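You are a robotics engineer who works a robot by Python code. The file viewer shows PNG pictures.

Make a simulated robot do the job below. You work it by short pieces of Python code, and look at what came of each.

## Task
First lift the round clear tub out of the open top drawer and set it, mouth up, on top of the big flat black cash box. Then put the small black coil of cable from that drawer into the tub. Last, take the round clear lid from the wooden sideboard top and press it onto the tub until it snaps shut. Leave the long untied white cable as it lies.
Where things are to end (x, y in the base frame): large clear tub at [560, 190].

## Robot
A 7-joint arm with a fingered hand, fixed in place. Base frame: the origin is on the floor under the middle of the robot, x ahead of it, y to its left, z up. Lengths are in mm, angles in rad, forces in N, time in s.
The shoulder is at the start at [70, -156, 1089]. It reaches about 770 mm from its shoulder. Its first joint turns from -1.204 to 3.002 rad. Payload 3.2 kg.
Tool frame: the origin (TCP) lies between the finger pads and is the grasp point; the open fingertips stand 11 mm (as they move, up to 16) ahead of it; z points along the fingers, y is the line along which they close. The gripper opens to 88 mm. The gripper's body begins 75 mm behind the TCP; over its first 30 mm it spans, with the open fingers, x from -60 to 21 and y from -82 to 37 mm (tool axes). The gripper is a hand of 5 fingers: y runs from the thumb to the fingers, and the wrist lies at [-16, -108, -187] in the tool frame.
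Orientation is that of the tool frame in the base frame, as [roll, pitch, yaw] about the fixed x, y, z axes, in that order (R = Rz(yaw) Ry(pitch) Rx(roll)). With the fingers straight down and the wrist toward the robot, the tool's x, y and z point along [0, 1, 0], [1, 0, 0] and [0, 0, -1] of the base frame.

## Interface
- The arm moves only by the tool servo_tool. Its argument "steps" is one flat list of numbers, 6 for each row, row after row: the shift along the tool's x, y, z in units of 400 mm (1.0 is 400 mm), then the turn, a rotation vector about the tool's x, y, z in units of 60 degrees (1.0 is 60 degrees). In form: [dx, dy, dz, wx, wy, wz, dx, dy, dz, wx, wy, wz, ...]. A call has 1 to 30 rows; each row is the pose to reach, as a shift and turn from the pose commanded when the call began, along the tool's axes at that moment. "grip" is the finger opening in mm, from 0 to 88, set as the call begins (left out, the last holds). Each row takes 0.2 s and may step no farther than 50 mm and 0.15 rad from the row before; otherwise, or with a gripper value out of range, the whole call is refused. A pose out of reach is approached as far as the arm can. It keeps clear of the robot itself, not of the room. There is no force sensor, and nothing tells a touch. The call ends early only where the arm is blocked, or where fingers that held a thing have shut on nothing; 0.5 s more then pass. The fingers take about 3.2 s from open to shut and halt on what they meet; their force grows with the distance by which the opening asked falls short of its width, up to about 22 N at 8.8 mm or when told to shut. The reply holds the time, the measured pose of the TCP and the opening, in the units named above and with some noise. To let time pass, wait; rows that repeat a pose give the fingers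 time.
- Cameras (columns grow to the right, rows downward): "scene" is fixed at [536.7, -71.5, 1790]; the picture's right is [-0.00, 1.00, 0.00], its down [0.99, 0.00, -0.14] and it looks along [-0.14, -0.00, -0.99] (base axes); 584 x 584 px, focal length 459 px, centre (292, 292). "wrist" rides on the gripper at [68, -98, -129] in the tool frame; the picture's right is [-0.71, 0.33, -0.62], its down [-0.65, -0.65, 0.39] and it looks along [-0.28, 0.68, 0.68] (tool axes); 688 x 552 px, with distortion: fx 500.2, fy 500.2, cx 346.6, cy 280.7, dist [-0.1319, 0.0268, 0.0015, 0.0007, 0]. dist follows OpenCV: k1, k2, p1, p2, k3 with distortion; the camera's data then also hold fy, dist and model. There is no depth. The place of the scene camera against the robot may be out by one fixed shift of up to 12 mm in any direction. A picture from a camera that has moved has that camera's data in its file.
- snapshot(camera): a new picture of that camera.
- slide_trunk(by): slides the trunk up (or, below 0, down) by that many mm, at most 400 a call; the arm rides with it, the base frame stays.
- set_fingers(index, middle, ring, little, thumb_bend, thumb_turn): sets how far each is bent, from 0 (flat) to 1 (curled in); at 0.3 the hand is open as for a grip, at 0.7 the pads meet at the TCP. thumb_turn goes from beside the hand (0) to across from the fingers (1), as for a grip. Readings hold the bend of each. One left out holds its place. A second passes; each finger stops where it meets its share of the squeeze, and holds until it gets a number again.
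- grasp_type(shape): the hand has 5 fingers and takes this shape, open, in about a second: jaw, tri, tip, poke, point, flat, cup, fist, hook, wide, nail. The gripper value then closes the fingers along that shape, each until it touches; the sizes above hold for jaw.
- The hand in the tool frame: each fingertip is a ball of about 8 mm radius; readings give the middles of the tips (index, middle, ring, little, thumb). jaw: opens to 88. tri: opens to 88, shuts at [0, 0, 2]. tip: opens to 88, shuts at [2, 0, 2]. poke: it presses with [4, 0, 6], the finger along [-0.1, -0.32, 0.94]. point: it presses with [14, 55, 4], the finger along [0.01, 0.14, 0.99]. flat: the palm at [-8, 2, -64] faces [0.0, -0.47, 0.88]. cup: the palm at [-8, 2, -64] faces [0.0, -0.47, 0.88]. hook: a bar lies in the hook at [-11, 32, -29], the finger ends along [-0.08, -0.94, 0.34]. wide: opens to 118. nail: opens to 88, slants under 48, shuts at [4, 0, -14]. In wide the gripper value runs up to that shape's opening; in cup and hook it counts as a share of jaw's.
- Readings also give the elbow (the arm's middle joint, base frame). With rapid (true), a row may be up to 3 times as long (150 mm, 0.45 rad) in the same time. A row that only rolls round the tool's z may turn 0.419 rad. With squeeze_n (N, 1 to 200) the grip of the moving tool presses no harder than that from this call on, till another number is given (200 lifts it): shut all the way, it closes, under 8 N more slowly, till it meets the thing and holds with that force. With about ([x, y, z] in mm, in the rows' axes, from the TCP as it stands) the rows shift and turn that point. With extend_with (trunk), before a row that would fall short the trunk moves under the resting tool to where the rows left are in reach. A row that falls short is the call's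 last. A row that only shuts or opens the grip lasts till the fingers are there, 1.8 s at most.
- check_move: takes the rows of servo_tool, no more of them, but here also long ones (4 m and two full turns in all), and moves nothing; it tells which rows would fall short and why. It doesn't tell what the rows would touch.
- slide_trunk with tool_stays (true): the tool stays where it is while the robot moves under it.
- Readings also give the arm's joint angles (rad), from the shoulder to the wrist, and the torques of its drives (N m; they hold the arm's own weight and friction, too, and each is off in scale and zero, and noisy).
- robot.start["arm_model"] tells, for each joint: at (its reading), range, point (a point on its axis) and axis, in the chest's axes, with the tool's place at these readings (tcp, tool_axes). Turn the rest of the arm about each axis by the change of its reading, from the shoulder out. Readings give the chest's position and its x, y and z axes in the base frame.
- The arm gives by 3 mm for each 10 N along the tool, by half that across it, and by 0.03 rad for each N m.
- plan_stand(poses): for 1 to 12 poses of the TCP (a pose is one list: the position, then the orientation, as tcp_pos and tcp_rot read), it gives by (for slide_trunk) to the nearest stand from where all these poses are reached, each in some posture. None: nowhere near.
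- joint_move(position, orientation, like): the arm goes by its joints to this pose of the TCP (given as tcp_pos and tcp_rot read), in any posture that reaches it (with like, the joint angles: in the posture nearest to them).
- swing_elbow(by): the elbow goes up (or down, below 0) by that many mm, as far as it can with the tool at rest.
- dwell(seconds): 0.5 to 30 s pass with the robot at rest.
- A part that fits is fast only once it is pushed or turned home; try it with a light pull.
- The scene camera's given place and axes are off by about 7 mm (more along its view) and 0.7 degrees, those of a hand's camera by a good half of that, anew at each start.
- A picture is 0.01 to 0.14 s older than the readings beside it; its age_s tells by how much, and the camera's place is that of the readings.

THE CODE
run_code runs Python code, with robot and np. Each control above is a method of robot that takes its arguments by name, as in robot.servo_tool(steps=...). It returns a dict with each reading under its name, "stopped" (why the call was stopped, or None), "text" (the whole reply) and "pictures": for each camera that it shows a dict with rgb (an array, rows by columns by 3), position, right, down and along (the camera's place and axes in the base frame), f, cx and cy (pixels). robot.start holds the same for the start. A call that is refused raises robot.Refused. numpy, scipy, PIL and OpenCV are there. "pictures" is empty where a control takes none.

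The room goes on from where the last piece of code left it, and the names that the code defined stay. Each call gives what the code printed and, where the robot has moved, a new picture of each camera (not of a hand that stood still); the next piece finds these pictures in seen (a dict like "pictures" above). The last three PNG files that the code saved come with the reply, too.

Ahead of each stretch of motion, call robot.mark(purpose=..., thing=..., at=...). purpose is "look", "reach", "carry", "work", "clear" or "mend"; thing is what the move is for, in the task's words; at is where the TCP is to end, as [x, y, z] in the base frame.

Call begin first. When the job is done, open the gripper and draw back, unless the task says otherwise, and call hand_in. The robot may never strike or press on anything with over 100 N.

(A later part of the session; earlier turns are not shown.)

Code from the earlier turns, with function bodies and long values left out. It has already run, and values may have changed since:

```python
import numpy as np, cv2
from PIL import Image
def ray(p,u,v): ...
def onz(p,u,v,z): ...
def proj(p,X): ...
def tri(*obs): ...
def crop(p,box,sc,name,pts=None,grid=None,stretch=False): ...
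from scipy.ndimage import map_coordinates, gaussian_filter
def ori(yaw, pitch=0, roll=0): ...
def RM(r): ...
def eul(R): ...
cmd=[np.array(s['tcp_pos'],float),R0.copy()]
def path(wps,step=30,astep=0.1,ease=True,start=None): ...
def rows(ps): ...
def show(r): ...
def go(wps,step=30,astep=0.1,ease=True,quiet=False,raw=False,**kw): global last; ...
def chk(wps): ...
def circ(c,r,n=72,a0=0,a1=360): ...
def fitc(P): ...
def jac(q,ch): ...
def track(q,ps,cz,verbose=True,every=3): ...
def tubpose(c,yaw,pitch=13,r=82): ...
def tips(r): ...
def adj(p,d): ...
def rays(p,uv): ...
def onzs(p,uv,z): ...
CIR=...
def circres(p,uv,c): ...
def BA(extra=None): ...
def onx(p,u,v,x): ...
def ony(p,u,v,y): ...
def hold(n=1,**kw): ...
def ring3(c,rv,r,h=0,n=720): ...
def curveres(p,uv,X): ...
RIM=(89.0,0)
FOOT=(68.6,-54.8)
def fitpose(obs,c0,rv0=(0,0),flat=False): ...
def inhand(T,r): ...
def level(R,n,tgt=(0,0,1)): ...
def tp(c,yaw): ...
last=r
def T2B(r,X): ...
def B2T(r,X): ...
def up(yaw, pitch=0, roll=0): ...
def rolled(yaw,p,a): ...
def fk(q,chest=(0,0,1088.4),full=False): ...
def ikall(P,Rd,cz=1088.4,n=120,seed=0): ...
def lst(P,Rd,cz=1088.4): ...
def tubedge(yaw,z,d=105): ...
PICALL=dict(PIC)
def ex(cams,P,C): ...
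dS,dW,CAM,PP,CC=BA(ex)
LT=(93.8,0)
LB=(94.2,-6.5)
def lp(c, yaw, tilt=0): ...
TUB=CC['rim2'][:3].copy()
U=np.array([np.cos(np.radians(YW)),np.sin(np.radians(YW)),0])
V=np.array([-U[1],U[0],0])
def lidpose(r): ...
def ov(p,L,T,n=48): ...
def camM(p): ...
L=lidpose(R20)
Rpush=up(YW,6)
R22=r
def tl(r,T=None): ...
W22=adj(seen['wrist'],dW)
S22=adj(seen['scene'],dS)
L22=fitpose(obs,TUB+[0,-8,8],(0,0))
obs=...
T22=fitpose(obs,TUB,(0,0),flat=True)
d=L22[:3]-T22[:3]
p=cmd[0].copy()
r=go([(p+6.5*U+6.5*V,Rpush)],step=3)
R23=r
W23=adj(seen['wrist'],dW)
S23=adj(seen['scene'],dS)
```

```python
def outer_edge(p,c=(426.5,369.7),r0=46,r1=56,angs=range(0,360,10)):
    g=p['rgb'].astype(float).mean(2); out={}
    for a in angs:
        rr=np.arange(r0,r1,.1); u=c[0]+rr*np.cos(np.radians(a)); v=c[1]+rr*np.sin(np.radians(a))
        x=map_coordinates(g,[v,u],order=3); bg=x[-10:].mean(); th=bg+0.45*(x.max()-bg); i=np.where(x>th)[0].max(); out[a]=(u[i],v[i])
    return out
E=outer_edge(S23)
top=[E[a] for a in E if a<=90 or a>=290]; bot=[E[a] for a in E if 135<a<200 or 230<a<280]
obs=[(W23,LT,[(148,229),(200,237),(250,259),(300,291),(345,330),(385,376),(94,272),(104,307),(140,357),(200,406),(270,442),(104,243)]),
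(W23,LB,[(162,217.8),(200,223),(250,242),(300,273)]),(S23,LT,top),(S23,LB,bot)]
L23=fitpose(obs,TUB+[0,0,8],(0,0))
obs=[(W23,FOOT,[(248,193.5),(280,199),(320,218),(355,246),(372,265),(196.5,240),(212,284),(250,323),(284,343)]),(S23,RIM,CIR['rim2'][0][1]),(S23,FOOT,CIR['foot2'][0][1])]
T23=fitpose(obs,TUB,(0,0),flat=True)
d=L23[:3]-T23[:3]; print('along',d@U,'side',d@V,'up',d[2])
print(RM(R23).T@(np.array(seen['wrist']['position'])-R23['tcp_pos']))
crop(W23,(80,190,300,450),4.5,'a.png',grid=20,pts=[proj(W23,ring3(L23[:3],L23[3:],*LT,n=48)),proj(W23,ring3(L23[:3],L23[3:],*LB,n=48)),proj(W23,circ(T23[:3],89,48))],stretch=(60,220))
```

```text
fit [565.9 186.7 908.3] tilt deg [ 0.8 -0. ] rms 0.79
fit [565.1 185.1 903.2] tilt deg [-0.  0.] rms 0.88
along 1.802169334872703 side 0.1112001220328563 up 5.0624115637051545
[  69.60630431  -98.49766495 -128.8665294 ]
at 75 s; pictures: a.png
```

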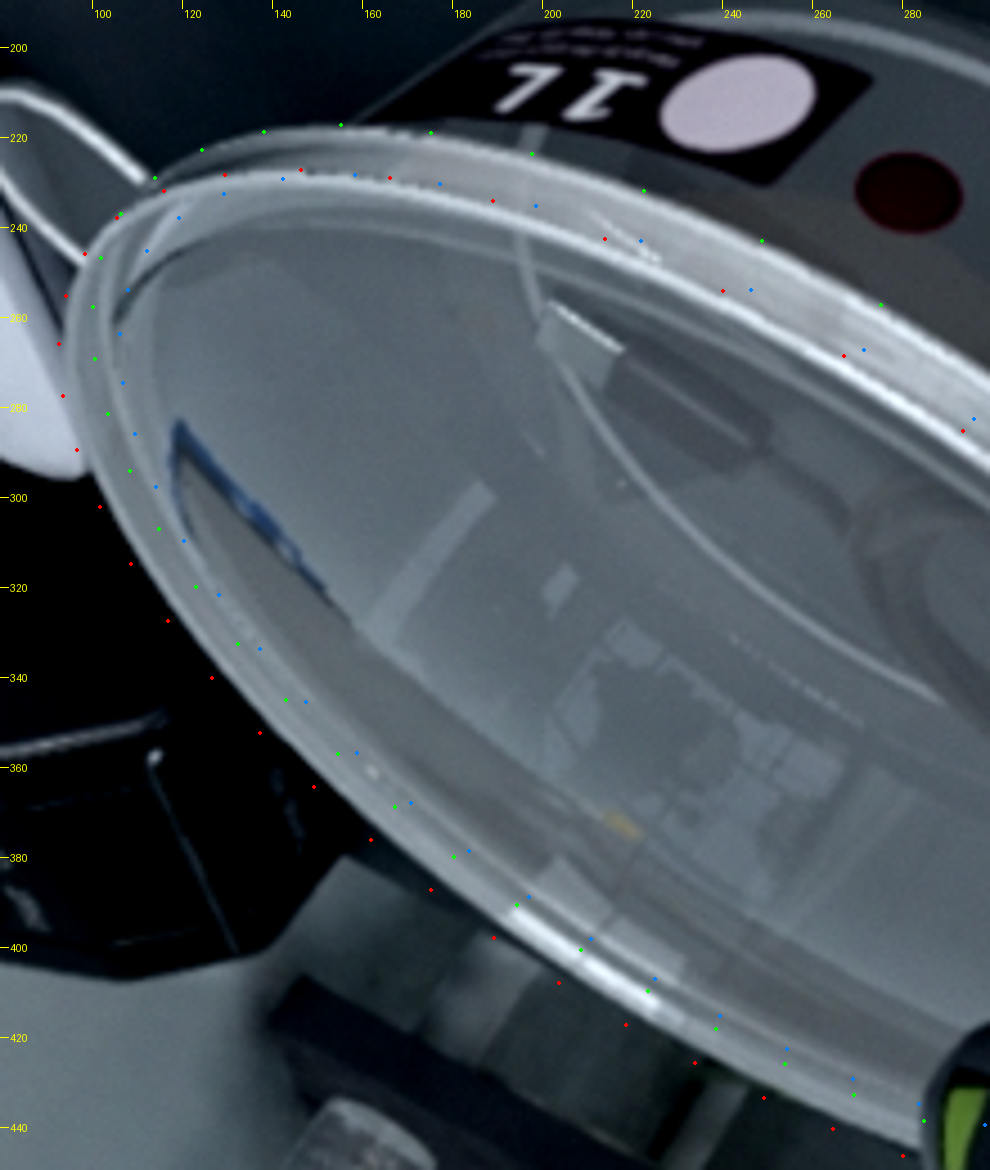

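```python
p=cmd[0].copy(); Cc=np.r_[TUB[:2],0]; Rpr=ori(52,0)
W=[(p-10*U+[0,0,6],Rpush,12),(p-8*U+[0,0,42],rolled(60,18,-165)),(Cc-60*U+[0,0,985],rolled(56,12,-90)),(Cc-15*U+[0,0,965],rolled(52,4,-15)),(Cc+[1,-1.5,932],Rpr)]
ps=path(W,25,0.135); print(len(ps))
HB=np.array([[x,y,z] for x in (-61,24) for y,z in ((-30,12),(38,12),(39,-105),(-82,-105),(-61,-60))]+[[68,-98,-129]])
print([int((HB@R.T+P)[:,2].min()) for P,R in ps]); print([int((HB@R.T+P)[-1,2]) for P,R in ps])
print(robot.check_move(steps=rows(ps))['text']); chk(W+[(Cc+[1,-1.5,900],Rpr)])
q=track(last['joint angles'],ps,1088.4,every=3)
```

```text
28
[882, 893, 911, 926, 928, 929, 929, 930, 932, 933, 936, 938, 941, 944, 945, 946, 946, 947, 947, 948, 949, 949, 948, 947, 944, 931, 923, 920]
[1016, 1025, 1039, 1049, 1044, 1041, 1038, 1036, 1034, 1033, 1033, 1034, 1036, 1039, 1039, 1040, 1041, 1044, 1047, 1051, 1055, 1060, 1065, 1071, 1073, 1066, 1062, 1061]
would fall short: row 18, 23, 26, 27, 28 (row 18: the arm would meet the robot's body; short by 5.0 mm and 0.122 rad; another posture of the arm reaches the last pose; with extend_with the robot looks for a place from which the rows are in reach)
fingertips at the last pose, as now bent (base frame): [[575.0, 212.0, 930.0], [590.0, 202.0, 930.0], [584.0, 164.0, 981.0], [594.0, 154.0, 986.0], [547.0, 162.0, 931.0]]
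would fall short: row 4, 5, 6 (row 4: the arm would meet the robot's body; short by 37.0 mm and 1.03 rad; another posture of the arm reaches the last pose; with extend_with the robot looks for a place from which the rows are in reach)
fingertips at the last pose, as now bent (base frame): [[575.0, 212.0, 898.0], [590.0, 202.0, 898.0], [584.0, 164.0, 949.0], [594.0, 154.0, 954.0], [547.0, 162.0, 899.0]]
[506.  86. 932.] e 0.0 [ 2.5  -0.03  0.22  2.01 -1.25  0.69 -2.64] el [ 240. -141. 1271.] wr [ 400.  -81. 1020.]
[506.  84. 972.] e 0.0 [ 2.66  0.08  0.33  2.06 -1.45  0.46 -2.1 ] el [ 207. -166. 1297.] wr [ 392.  -66. 1078.]
[515.  98. 975.] e 0.0 [ 2.62  0.15  0.47  2.01 -1.54  0.26 -1.64] el [ 214. -180. 1291.] wr [ 395.  -38. 1093.]
[524. 113. 979.] e 0.0 [ 2.64  0.05  0.49  1.91 -1.75  0.25 -0.93] el [ 210. -154. 1295.] wr [ 405.  -10. 1112.]
[533. 127. 983.] e 0.0 [ 2.68 -0.14  0.44  1.78 -1.89  0.36 -0.23] el [ 199. -109. 1297.] wr [ 422.   14. 1130.]
[541. 139. 982.] e 0.0 [ 2.67 -0.25  0.4   1.64 -2.01  0.41  0.37] el [ 200.  -82. 1289.] wr [ 438.   34. 1141.]
[547. 150. 976.] e 0.0 [ 2.63 -0.35  0.36  1.51 -2.12  0.45  0.93] el [ 205.  -61. 1277.] wr [ 454.   52. 1145.]
[553. 162. 970.] e 0.0 [ 2.55 -0.4   0.31  1.36 -2.26  0.51  1.49] el [ 217.  -50. 1261.] wr [ 473.   66. 1147.]
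[559. 174. 961.] e 3.2 [ 2.43 -0.4   0.29  1.2  -2.45  0.57  2.04] el [ 236.  -50. 1243.] wr [ 496.   73. 1144.]
[566. 184. 932.] e 8.3 [ 2.27 -0.4   0.28  1.04 -2.65  0.61  2.42] el [ 259.  -50. 1214.] wr [ 516.   82. 1122.]
at 75 s; pictures: scene, wrist
```

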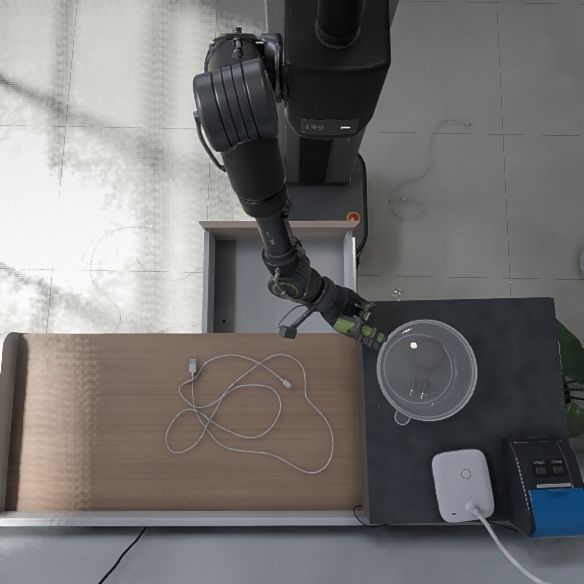

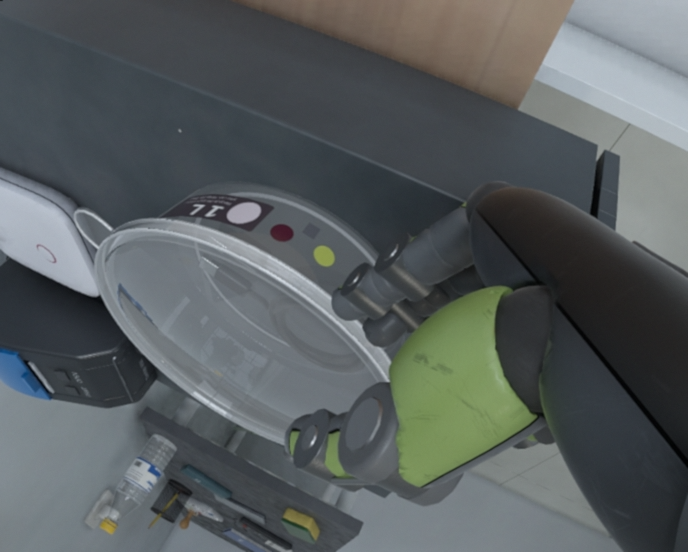

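```python
opts={}
for y1,y2,yf,pf,pm in [(66,72,72,0,10),(70,80,75,0,5),(66,70,68,5,16),(64,66,64,4,20),(70,85,80,3,0),(64,64,60,6,24)]:
    Rpr=ori(yf,pf)
    W=[(p-10*U+[0,0,6],Rpush,12),(p-8*U+[0,0,40],rolled(y1,19,-165)),(Cc-60*U+[0,0,975],rolled(y2,pm,-90)),(Cc-15*U+[0,0,958],rolled(yf,(pf+pm)/2,-15)),(Cc+[1,-1.5,932],Rpr)]
    ps=path(W,25,0.138)
    if len(ps)>30: print('long'); continue
    t=robot.check_move(steps=rows(ps))['text'].split('\n')[0]; opts[(y1,y2,yf,pf,pm)]=W
    print((y1,y2,yf,pf,pm),len(ps),t[:150], track(last['joint angles'],ps,1088.4,verbose=False).round(2))
```

```text
(66, 72, 72, 0, 10) 26 would fall short: row 24 (row 24: the arm would meet the robot's body; short by 13.0 mm and 0.122 rad; another posture of the arm reaches the last pos [ 2.09 -0.4   0.18  0.76 -2.51  0.9   2.04]
(70, 80, 75, 0, 5) 26 every row is in reach [ 2.05 -0.4   0.17  0.69 -2.5   0.96  2.  ]
(66, 70, 68, 5, 16) 26 every row is in reach [ 2.19 -0.4   0.19  0.96 -2.31  0.76  1.91]
(64, 66, 64, 4, 20) 26 would fall short: row 24 (row 24: the arm would meet the robot's body; short by 14.0 mm and 0.14 rad; another posture of the arm reaches the last pose [ 2.22 -0.4   0.21  1.   -2.36  0.71  2.  ]
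(70, 85, 80, 3, 0) 26 every row is in reach [ 2.01 -0.4   0.12  0.65 -2.39  1.02  1.87]
(64, 64, 60, 6, 24) 27 would fall short: row 24, 27 (row 24: the arm would meet the robot's body; short by 4.0 mm and 0.07 rad; another posture of the arm reaches the last p [ 2.28 -0.4   0.23  1.1  -2.29  0.61  1.98]
at 75 s; pictures: scene, wrist
```

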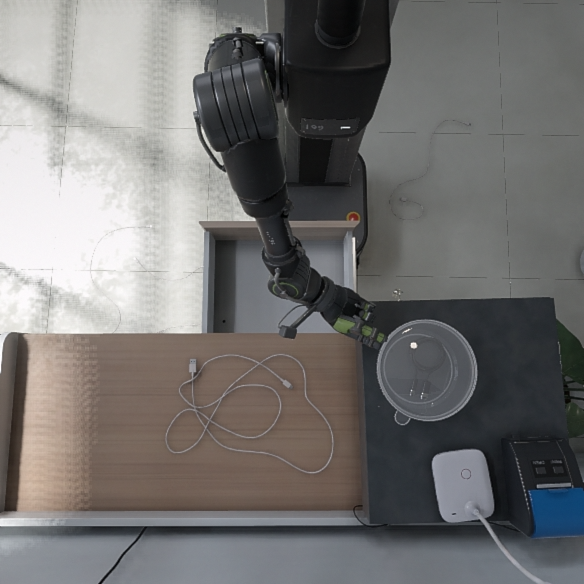

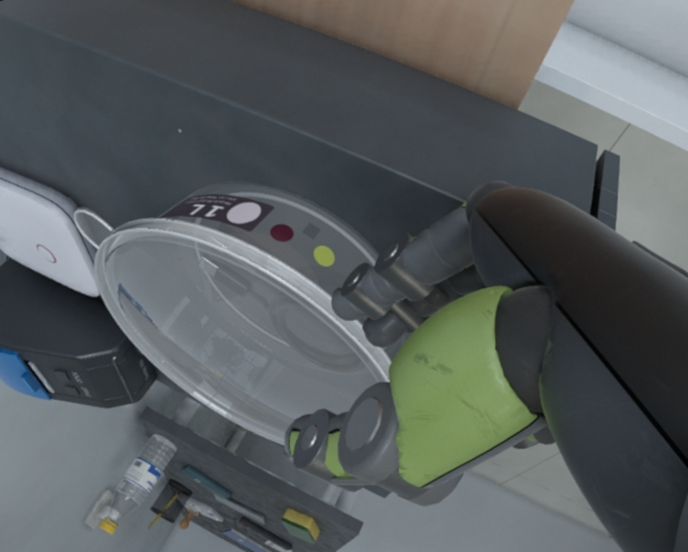

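```python
Rpr=ori(72,4)
W=[(p-10*U+[0,0,3],Rpush,12),(p-8*U+[0,0,40],rolled(69,19,-165)),(Cc-60*U+[0,0,975],rolled(78,10,-90)),(Cc-15*U+[0,0,958],rolled(73,6,-15)),(Cc+[1,-1.5,930],Rpr)]
ps=path(W,25,0.138); t=robot.check_move(steps=rows(ps+[(Cc+[1,-1.5,915],Rpr),(Cc+[1,-1.5,898],Rpr)]))['text']; print(t)
print([int((HB@R.T+P)[:,2].min()) for P,R in ps])
if 'every row' in t:
    robot.mark(purpose="reach",thing="round clear lid",at=[566,184,920])
    r=go(W[:1],ease=False)
    t=robot.check_move(steps=rows(path(W[1:],25,0.135)))['text']; print(t)
    if 'every row' in t:
        r=go(W[1:],step=25,astep=0.135,grip=0,squeeze_n=200); print(r['fingertips']); R24=r
```

```text
every row is in reach
fingertips at the last pose, as now bent (base frame): [[565.0, 214.0, 898.0], [583.0, 209.0, 898.0], [589.0, 169.0, 946.0], [602.0, 162.0, 951.0], [556.0, 157.0, 895.0]]
[881, 895, 919, 925, 925, 925, 925, 926, 927, 929, 931, 934, 935, 936, 937, 938, 939, 940, 941, 941, 940, 939, 936, 925, 918, 915]
{'stopped': None, 'clock': 75.6, 'tcp_pos': [503.0, 82.5, 932.6], 'tcp_rot': [-1.469, -0.001, -0.487], 'opening': 40.5, 'bend': [0.52, 0.51, 0.96, 0.97, 0.51, 1.0], 'joint angles': [2.515, -0.028, 0.223, 2.035, -1.243, 0.689, -2.649], 'joint torques': [11.21, 1.46, 0.91, -3.2, 0.34, 0.97, 0.02], 'elbow': [238.4, -142.7, 1274.3], 'chest position': [1.6, -0.6, 1088.3]}
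err [-0.9  1.2  0.4] [-0.003  0.     0.002]
every row is in reach
fingertips at the last pose, as now bent (base frame): [[565.0, 214.0, 930.0], [583.0, 210.0, 930.0], [589.0, 169.0, 978.0], [602.0, 163.0, 983.0], [556.0, 157.0, 927.0]]
{'stopped': None, 'clock': 81.0, 'tcp_pos': [565.1, 186.6, 931.0], 'tcp_rot': [3.067, 0.001, 2.828], 'opening': 0.1, 'bend': [0.71, 0.71, 0.99, 1.0, 0.71, 1.0], 'joint angles': [2.136, -0.353, 0.279, 0.888, -2.487, 0.798, 1.944], 'joint torques': [15.19, 2.92, 0.71, -5.42, 0.63, -0.37, 0.1], 'elbow': [278.1, -63.0, 1191.8], 'chest position': [1.2, -1.0, 1088.8]}
err [-1.1  2.7  1. ] [ 0.004 -0.002  0.001]
[[9.1, 3.9, 0.5], [-10.2, 3.8, 3.3], [-27.9, -3.3, -52.0], [-40.9, -5.9, -57.2], [0.1, -6.4, 2.0]]
at 81 s; pictures: scene, wrist
```

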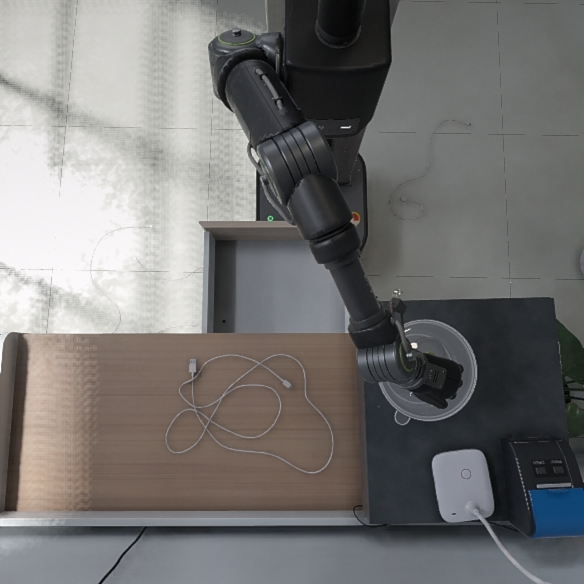

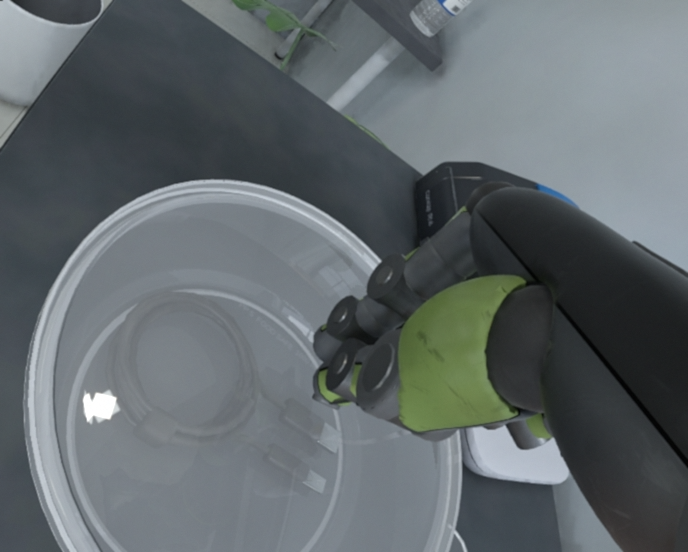

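```python
W24=adj(seen['wrist'],dW); S24=adj(seen['scene'],dS)
def force(r,r0):
    p,R,pts,axs=fk(np.array(r['joint angles']),full=True); J=np.cross(axs,p+R@[0,0,10]-pts)/1000
    d=np.array(r['joint torques'])-np.array(r0['joint torques']); w=1/np.array([1,1,.7,.7,.25,.3,.1])
    return (-np.linalg.lstsq(J*w[:,None],d*w,rcond=None)[0]).round(1)
robot.mark(purpose="work",thing="round clear lid",at=[565,183,909])
r=go([(Cc+[0.5,-3,919],Rpr,6),(Cc+[0,-4,909],Rpr,2.5)]); print(r['fingertips'],force(r,R24)); R25=r
```

```text
{'stopped': None, 'clock': 83.0, 'tcp_pos': [565.6, 185.9, 917.9], 'tcp_rot': [3.065, 0.007, 2.826], 'opening': 0.1, 'bend': [0.71, 0.72, 1.0, 1.0, 0.7, 1.0], 'joint angles': [2.11, -0.353, 0.271, 0.894, -2.471, 0.771, 1.913], 'joint torques': [7.83, 2.32, -1.27, -0.61, -0.91, -0.14, -0.02], 'elbow': [284.6, -65.1, 1185.1], 'chest position': [-1.5, -0.1, 1090.1]}
err [0.4 4.5 8.9] [ 0.004 -0.009 -0.001]
[[9.1, 3.9, 0.5], [-10.5, 1.8, 2.0], [-27.8, -1.8, -55.6], [-41.3, -5.3, -60.3], [-1.4, -1.1, 0.5]] [-0.7  1.8 13.6]
at 83 s; pictures: scene, wrist
```

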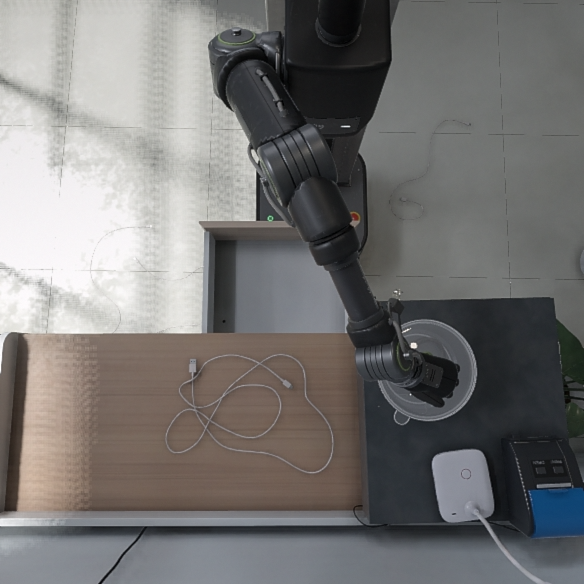

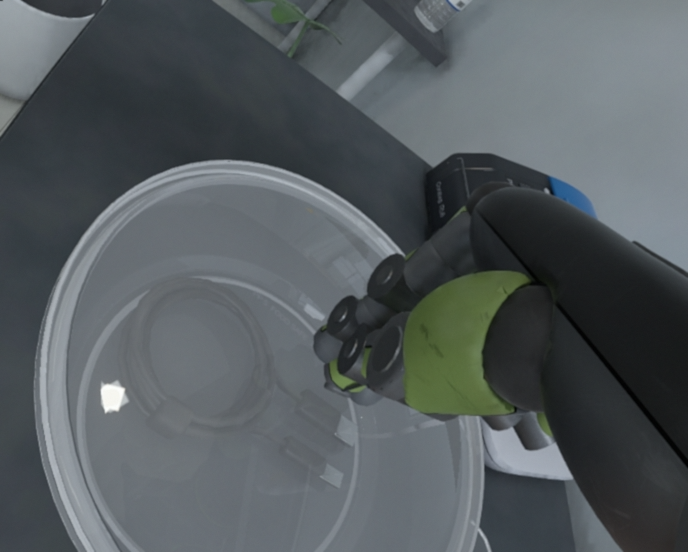

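```python
W25=adj(seen['wrist'],dW); S25=adj(seen['scene'],dS)
def edger(p):
    E=outer_edge(p,angs=range(0,360,3)); r={a:np.hypot(u-426.5,v-369.7) for a,(u,v) in E.items()}
    return [round(float(np.mean([r[a%360] for a in range(a0,a1,3)])),2) for a0,a1 in ((-81,-45),(-45,-15),(-15,15),(15,45),(45,75),(75,105),(132,156))]
for p_ in (S23,S24,S25): print(edger(p_))
def unwrap(p,name=None,z=902.5,a0=60,a1=240,T=TUB):
    rr=np.arange(104,74,-.1); aa=np.radians(np.arange(a0,a1,.16)); Rr,Aa=np.meshgrid(rr,aa,indexing='ij')
    X=np.c_[(T[0]+Rr*np.cos(Aa)).ravel(),(T[1]+Rr*np.sin(Aa)).ravel(),np.full(Rr.size,z)]; uv=proj(p,X).reshape(*Rr.shape,2).astype(np.float32)
    return np.clip((cv2.remap(p['rgb'],uv[...,0],uv[...,1],cv2.INTER_CUBIC).astype(float)-70)*2.2,0,255).astype(np.uint8)
Image.fromarray(np.vstack([unwrap(adj(PICALL['W12'],dW)),unwrap(W24),unwrap(W25)])).save('a.png')
```

```text
[49.97, 49.65, 50.33, 51.42, 51.67, 51.03, 49.56]
[49.91, 49.56, 50.2, 51.2, 51.59, 50.93, 49.66]
[49.78, 49.34, 49.89, 50.87, 51.37, 50.89, 50.0]
at 83 s; pictures: a.png
```

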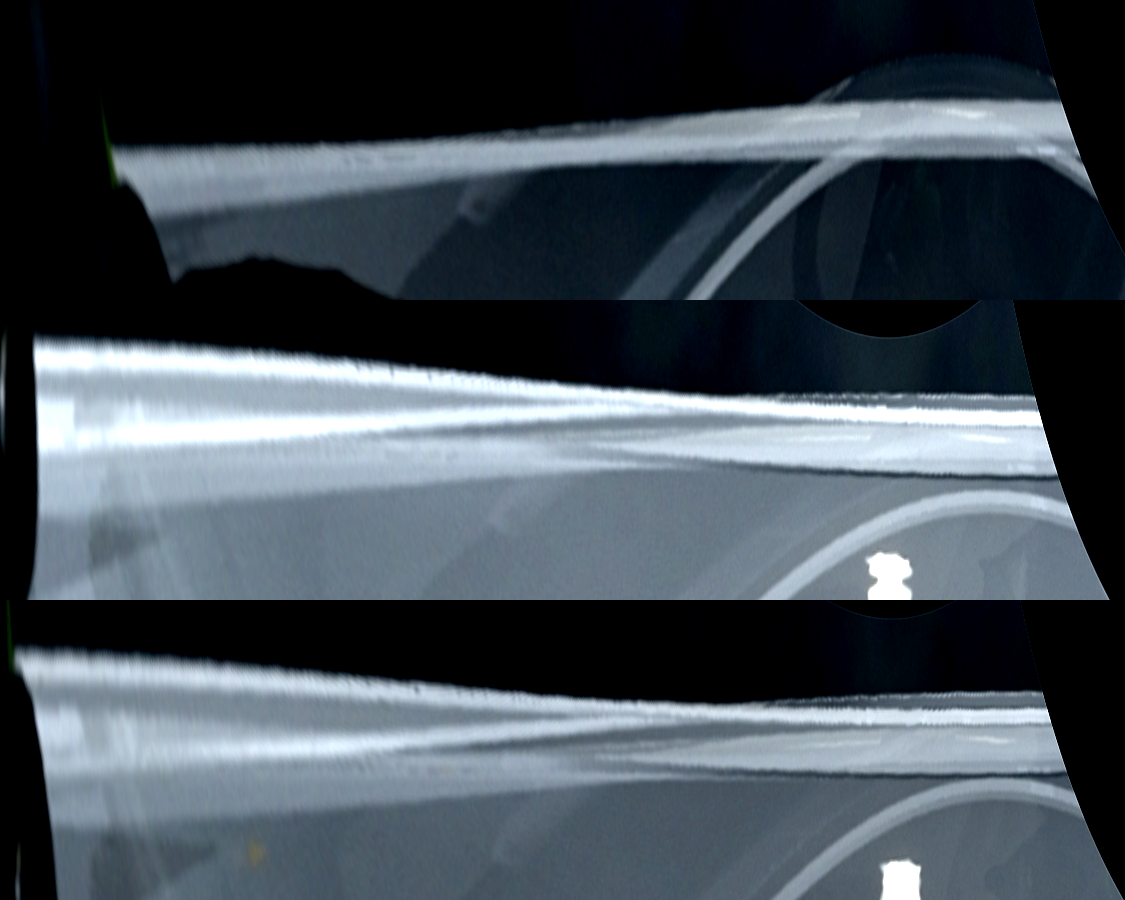

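```python
robot.mark(purpose="work",thing="round clear lid",at=[565,180,901])
r=go([(Cc+[-1,-5.5,901],Rpr,2.5)]); print(r['fingertips'],force(r,R24)); R26=r
W26=adj(robot.snapshot(camera='wrist')['pictures']['wrist'],dW); S26=adj(robot.snapshot(camera='scene')['pictures']['scene'],dS)
print(edger(S26)); Image.fromarray(np.vstack([unwrap(W24),unwrap(W25),unwrap(W26)])).save('a.png')
```

```text
{'stopped': None, 'clock': 84.8, 'tcp_pos': [561.5, 182.6, 915.7], 'tcp_rot': [3.061, 0.0, 2.826], 'opening': 0.1, 'bend': [0.7, 0.75, 1.0, 1.0, 0.71, 1.0], 'joint angles': [2.112, -0.344, 0.278, 0.916, -2.461, 0.761, 1.895], 'joint torques': [6.73, 0.05, -1.63, -0.08, -1.17, -0.48, -0.15], 'elbow': [282.8, -67.4, 1186.2], 'chest position': [-2.3, -1.1, 1089.5]}
err [-2.7  2.7 14.7] [ 0.01  -0.003 -0.001]
[[10.6, 6.8, 1.1], [-11.1, -6.9, -1.7], [-28.4, -2.8, -54.3], [-42.9, -5.4, -59.9], [0.0, 4.5, -2.6]] [-2.9 -0.4 18.1]
[49.31, 47.65, 47.5, 48.49, 49.44, 50.01, 51.25]
at 85 s; pictures: scene, wrist, a.png
```

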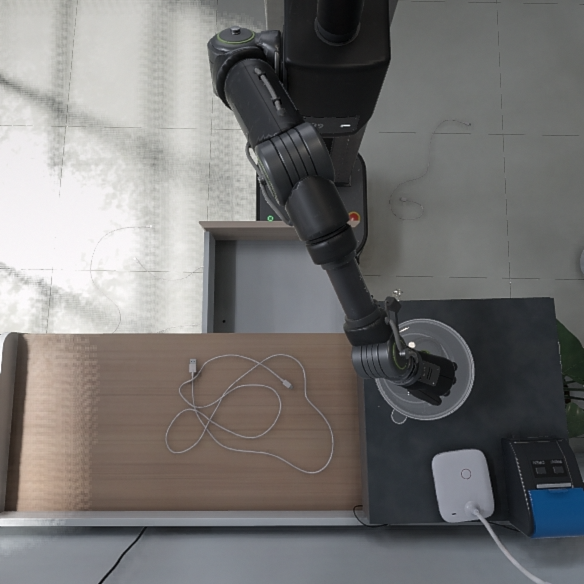

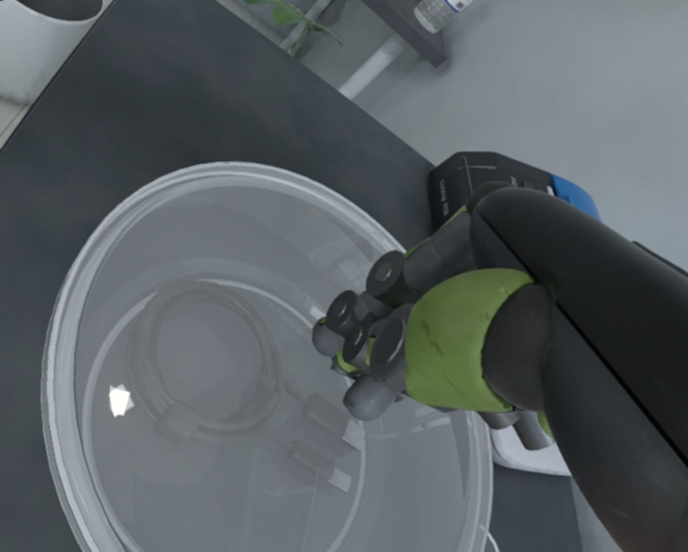

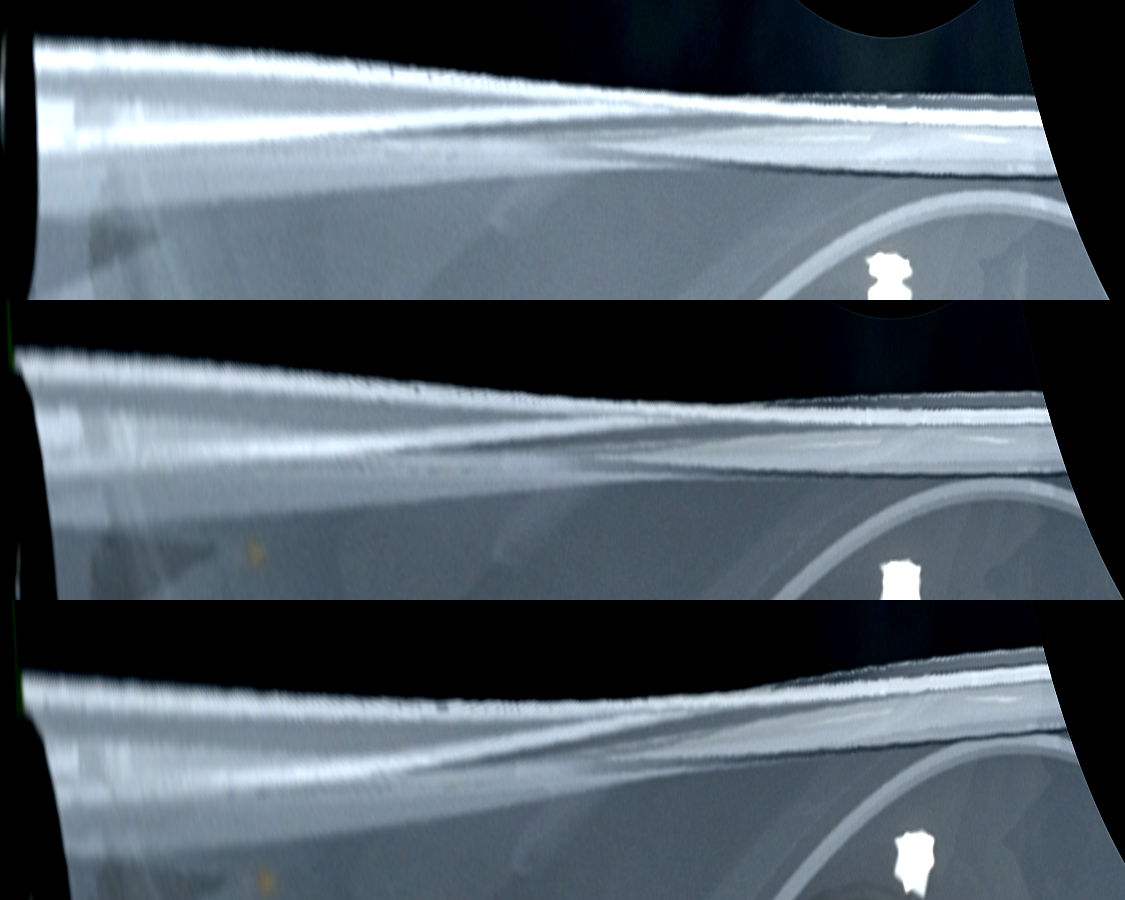

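```python
robot.mark(purpose="mend",thing="round clear lid",at=[556,177,936])
Rf=ori(72,2)
r=go([(np.array([564,180.5,922]),Rpr,8),(np.array([556,177,936]),Rf,10)])
r=robot.grasp_type(shape='fist'); last=r; R27=r; show(r); print(r['fingertips'])
```

```text
{'stopped': None, 'clock': 86.7, 'tcp_pos': [555.6, 179.2, 937.4], 'tcp_rot': [3.106, -0.002, 2.828], 'opening': 0.4, 'bend': [0.72, 0.75, 1.0, 1.0, 0.72, 1.0], 'joint angles': [2.197, -0.34, 0.302, 0.956, -2.532, 0.803, 1.979], 'joint torques': [13.96, 2.55, 0.71, -5.91, 0.56, -0.29, 0.06], 'elbow': [271.8, -64.6, 1203.0], 'chest position': [0.4, -0.6, 1089.2]}
err [-0.4  2.2  1.4] [0.001 0.002 0.001]
{'stopped': None, 'clock': 88.3, 'tcp_pos': [555.4, 179.1, 937.4], 'tcp_rot': [3.106, -0.002, 2.828], 'opening': 0.0, 'bend': [0.99, 0.98, 0.96, 0.95, 1.0, 0.8], 'joint angles': [2.197, -0.34, 0.302, 0.956, -2.532, 0.803, 1.977], 'joint torques': [14.69, 3.16, 0.85, -5.98, 0.48, -0.32, 0.1], 'elbow': [271.8, -64.6, 1203.0], 'chest position': [0.3, -0.6, 1089.2]}
[[6.5, -3.3, -46.4], [-10.0, -4.4, -47.0], [-29.7, -6.5, -48.2], [-44.3, -7.9, -51.2], [20.7, 11.7, -18.3]]
at 88 s; pictures: scene, wrist
```

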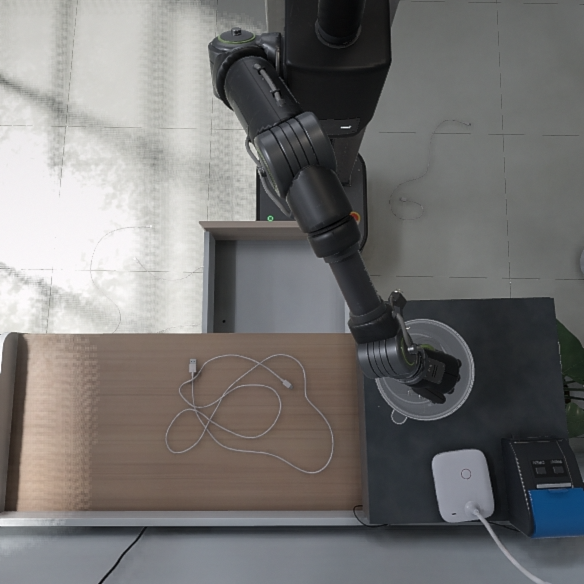

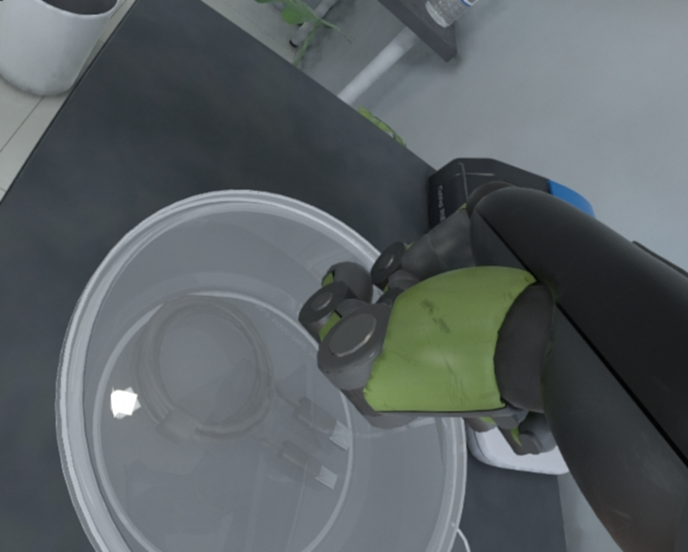

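```python
W27=adj(seen['wrist'],dW); S27=adj(seen['scene'],dS)
r=robot.set_fingers(thumb_bend=0.3,thumb_turn=0.1); last=r; R28=r; show(r); print(r['fingertips'])
print(edger(S27))
```

```text
{'stopped': None, 'clock': 89.7, 'tcp_pos': [555.4, 179.2, 937.3], 'tcp_rot': [3.106, -0.002, 2.828], 'opening': 64.8, 'bend': [1.0, 1.0, 1.0, 0.98, 0.04, 0.44], 'joint angles': [2.197, -0.34, 0.302, 0.956, -2.532, 0.803, 1.977], 'joint torques': [14.45, 2.87, 0.74, -5.49, 0.57, -0.25, 0.12], 'elbow': [271.8, -64.6, 1203.0], 'chest position': [0.3, -0.6, 1089.2]}
[[5.8, -2.7, -49.1], [-10.1, -3.7, -48.1], [-29.4, -6.5, -53.0], [-43.5, -8.8, -55.2], [68.4, -46.6, -20.5]]
[49.12, 47.55, 47.51, 48.62, 49.76, 50.3, 51.51]
at 90 s; pictures: scene, wrist
```

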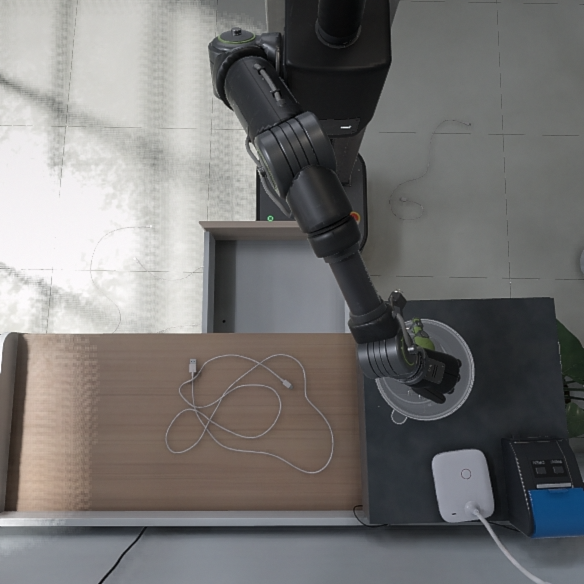

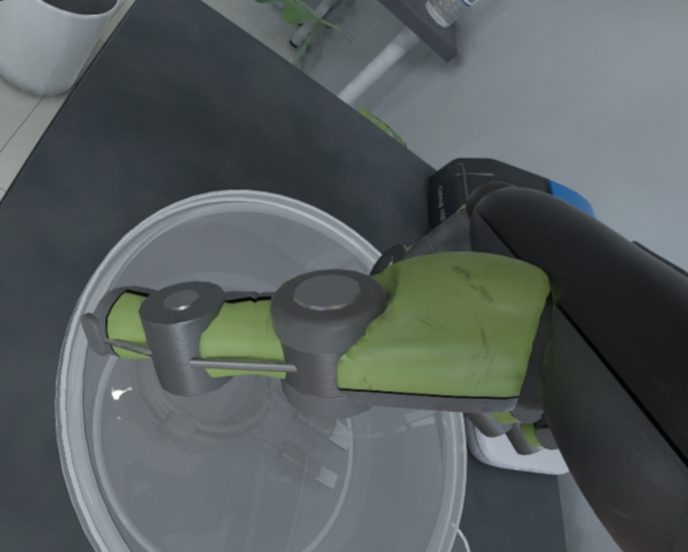

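```python
r=robot.check_move(steps=[0.0]*6); print(r['text'])
W28=adj(robot.snapshot(camera='wrist')['pictures']['wrist'],dW)
crop(W28,(40,150,600,500),2,'a.png',grid=20,pts=[proj(W28,tips(R28))])
crop(W27,(280,170,580,470),3.5,'b.png',grid=20,pts=[proj(W27,tips(R27))],stretch=(20,170))
```

```text
every row is in reach
fingertips at the last pose, as now bent (base frame): [[547.0, 176.0, 986.0], [563.0, 170.0, 986.0], [580.0, 161.0, 990.0], [593.0, 155.0, 992.0], [476.0, 155.0, 955.0]]
at 90 s; pictures: scene, wrist, a.png, b.png
```

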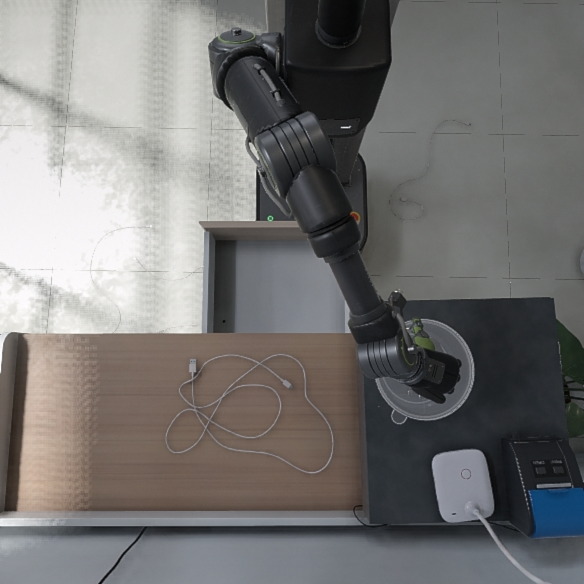

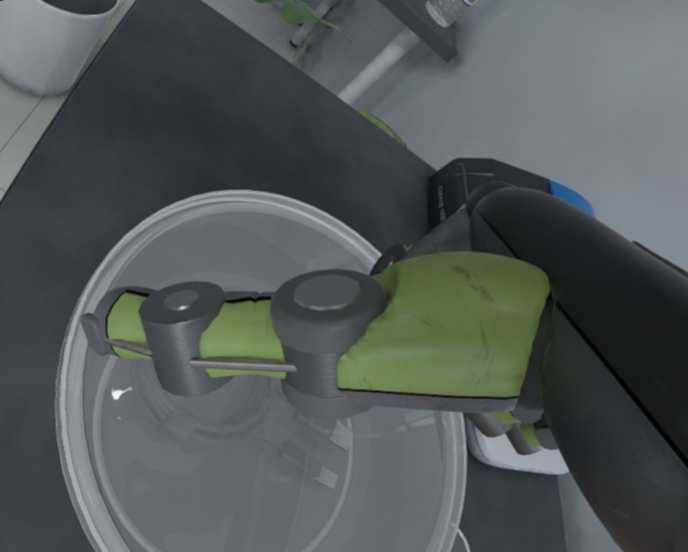

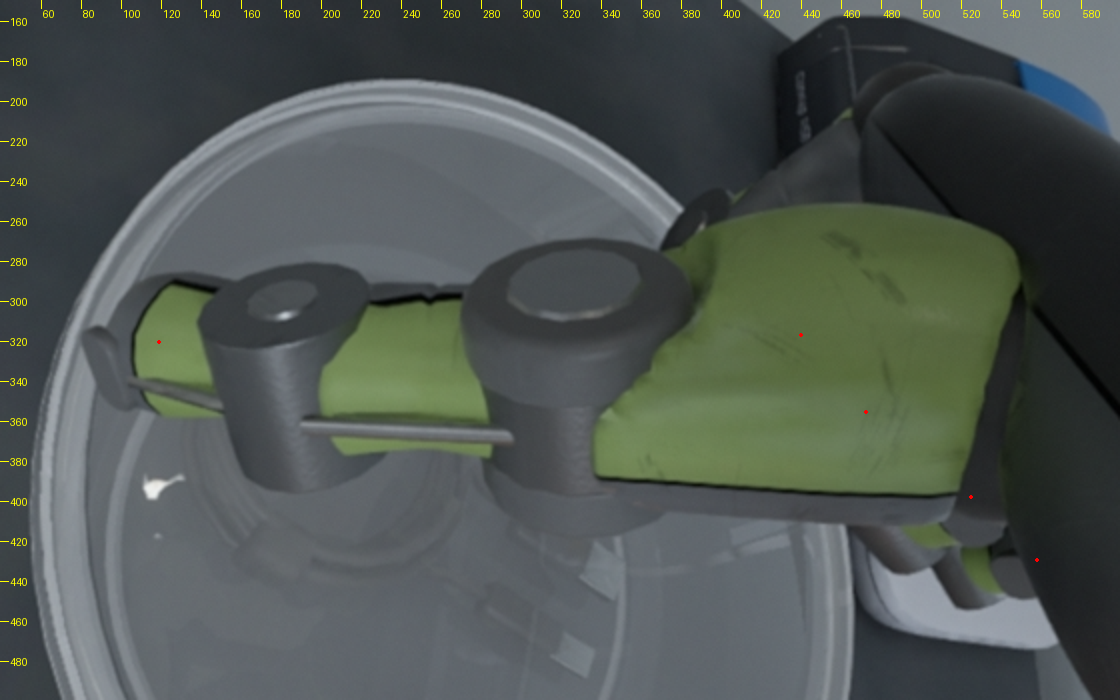

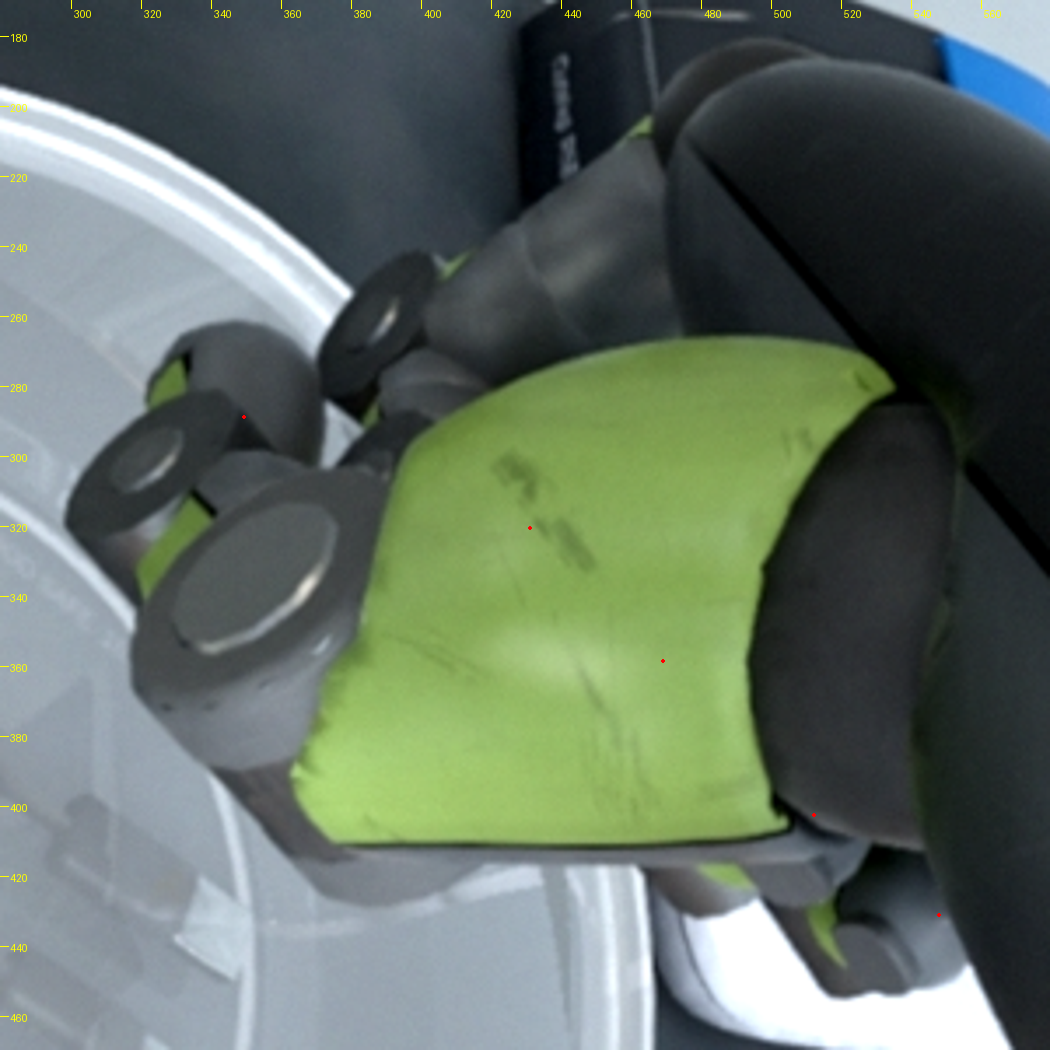

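```python
TUB=np.array([564.2,180.9,901.1]); Rk=ori(78,-3,4); kn=np.array([-14,22,-20.])
def kp(z,d=(0,0)): return (np.array([TUB[0]+.5+d[0],TUB[1]-2+d[1],z])-Rk@kn,Rk)
print('thumb rel',(Rk@(np.array([68.4,-46.6,-10])-kn)).round(1),kp(906)[0])
W=[kp(925)+(12,),kp(910)+(6,),kp(894)+(3,)]
t=robot.check_move(steps=rows(path(W+[kp(870)+(6,)])))['text']; print(t)
if 'every row' in t:
    robot.mark(purpose="work",thing="round clear lid",at=[float(x) for x in kp(894)[0].round()])
    r=go(W); print(r['fingertips'],force(r,R24)); R29=r; print('knuckle',T2B(r,kn).round(1))
    W29=adj(robot.snapshot(camera='wrist')['pictures']['wrist'],dW); S29=adj(robot.snapshot(camera='scene')['pictures']['scene'],dS)
    print(edger(S29)); Image.fromarray(np.vstack([unwrap(W27,T=TUB),unwrap(W29,T=TUB)])).save('a.png')
```

```text
thumb rel [-95.2 -50.3  -0.6] [544.9696674  159.56303893 888.20123847]
every row is in reach
fingertips at the last pose, as now bent (base frame): [[541.0, 162.0, 903.0], [557.0, 157.0, 901.0], [575.0, 150.0, 904.0], [589.0, 146.0, 905.0], [470.0, 131.0, 880.0]]
{'stopped': None, 'clock': 92.6, 'tcp_pos': [545.1, 162.8, 888.0], 'tcp_rot': [-3.106, -0.055, 2.934], 'opening': 75.8, 'bend': [1.0, 1.0, 1.0, 0.98, 0.31, 0.1], 'joint angles': [2.028, -0.354, 0.234, 0.82, -2.557, 0.929, 1.904], 'joint torques': [5.73, -0.09, -1.04, 0.15, -1.04, 0.26, 0.01], 'elbow': [289.2, -62.9, 1166.5], 'chest position': [-1.4, -1.0, 1089.6]}
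err [ 0.1  3.2 11.8] [ 0.013 -0.018  0.001]
[[5.8, -2.7, -49.1], [-10.0, -4.2, -49.8], [-29.4, -6.5, -53.0], [-42.2, -7.8, -55.0], [93.1, -32.8, -57.1]] [ 1.9  0.6 17.5]
knuckle [[564.5 181.9 906.4]]
[49.15, 47.51, 47.48, 48.57, 49.68, 50.27, 51.55]
at 93 s; pictures: scene, wrist, a.png
```

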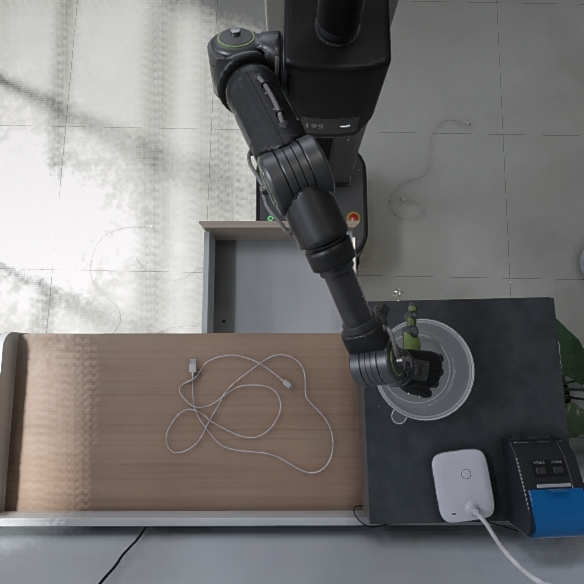

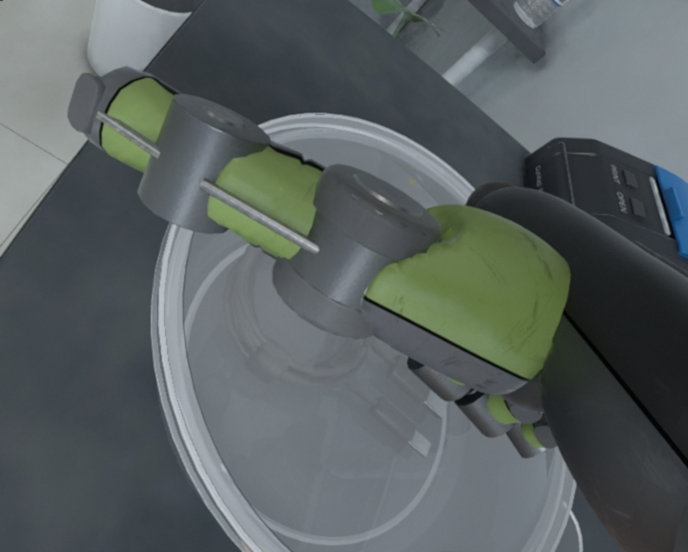

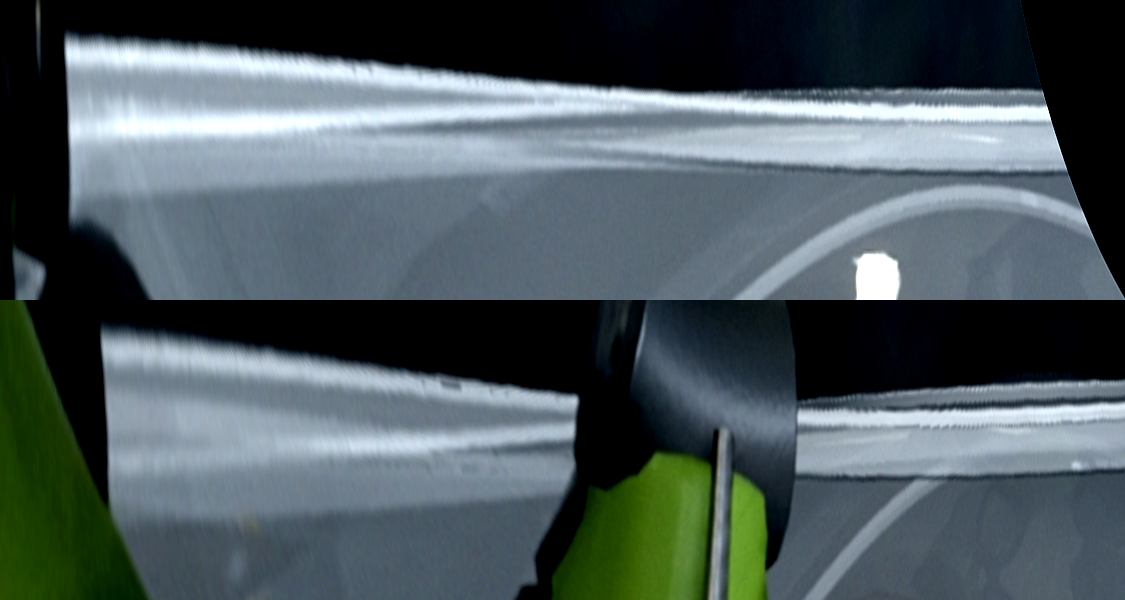

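```python
def press(z,d=(0,0),st=3):
    robot.mark(purpose="work",thing="round clear lid",at=[float(x) for x in kp(z,d)[0].round()])
    r=go([kp(z,d)+(st,)]); print(r['fingertips'],force(r,R24)); print('knuckle',T2B(r,kn).round(1))
    Wn=adj(robot.snapshot(camera='wrist')['pictures']['wrist'],dW); Sn=adj(robot.snapshot(camera='scene')['pictures']['scene'],dS)
    print(edger(Sn)); Image.fromarray(np.vstack([unwrap(W29,T=TUB),unwrap(Wn,T=TUB)])).save('a.png'); return r,Wn,Sn
R30,W30,S30=press(882)
```

```text
{'stopped': None, 'clock': 93.9, 'tcp_pos': [546.5, 164.8, 886.6], 'tcp_rot': [-3.124, -0.039, 2.933], 'opening': 75.8, 'bend': [1.0, 1.0, 1.0, 0.98, 0.31, 0.1], 'joint angles': [2.014, -0.354, 0.234, 0.815, -2.545, 0.908, 1.887], 'joint torques': [-3.04, -1.36, -3.42, 5.48, -2.73, 0.26, 0.03], 'elbow': [291.4, -63.4, 1162.9], 'chest position': [-4.8, -1.2, 1088.9]}
err [ 1.5  5.2 22.4] [ 0.028 -0.037 -0.001]
[[5.8, -2.7, -49.1], [-10.0, -4.4, -51.3], [-29.4, -6.5, -53.0], [-42.2, -7.8, -55.0], [93.1, -32.8, -57.1]] [ 1.6  1.3 34.1]
knuckle [[565.6 183.6 905.6]]
[49.08, 47.52, 47.47, 48.56, 49.71, 50.31, 51.54]
at 94 s; pictures: scene, wrist, a.png
```

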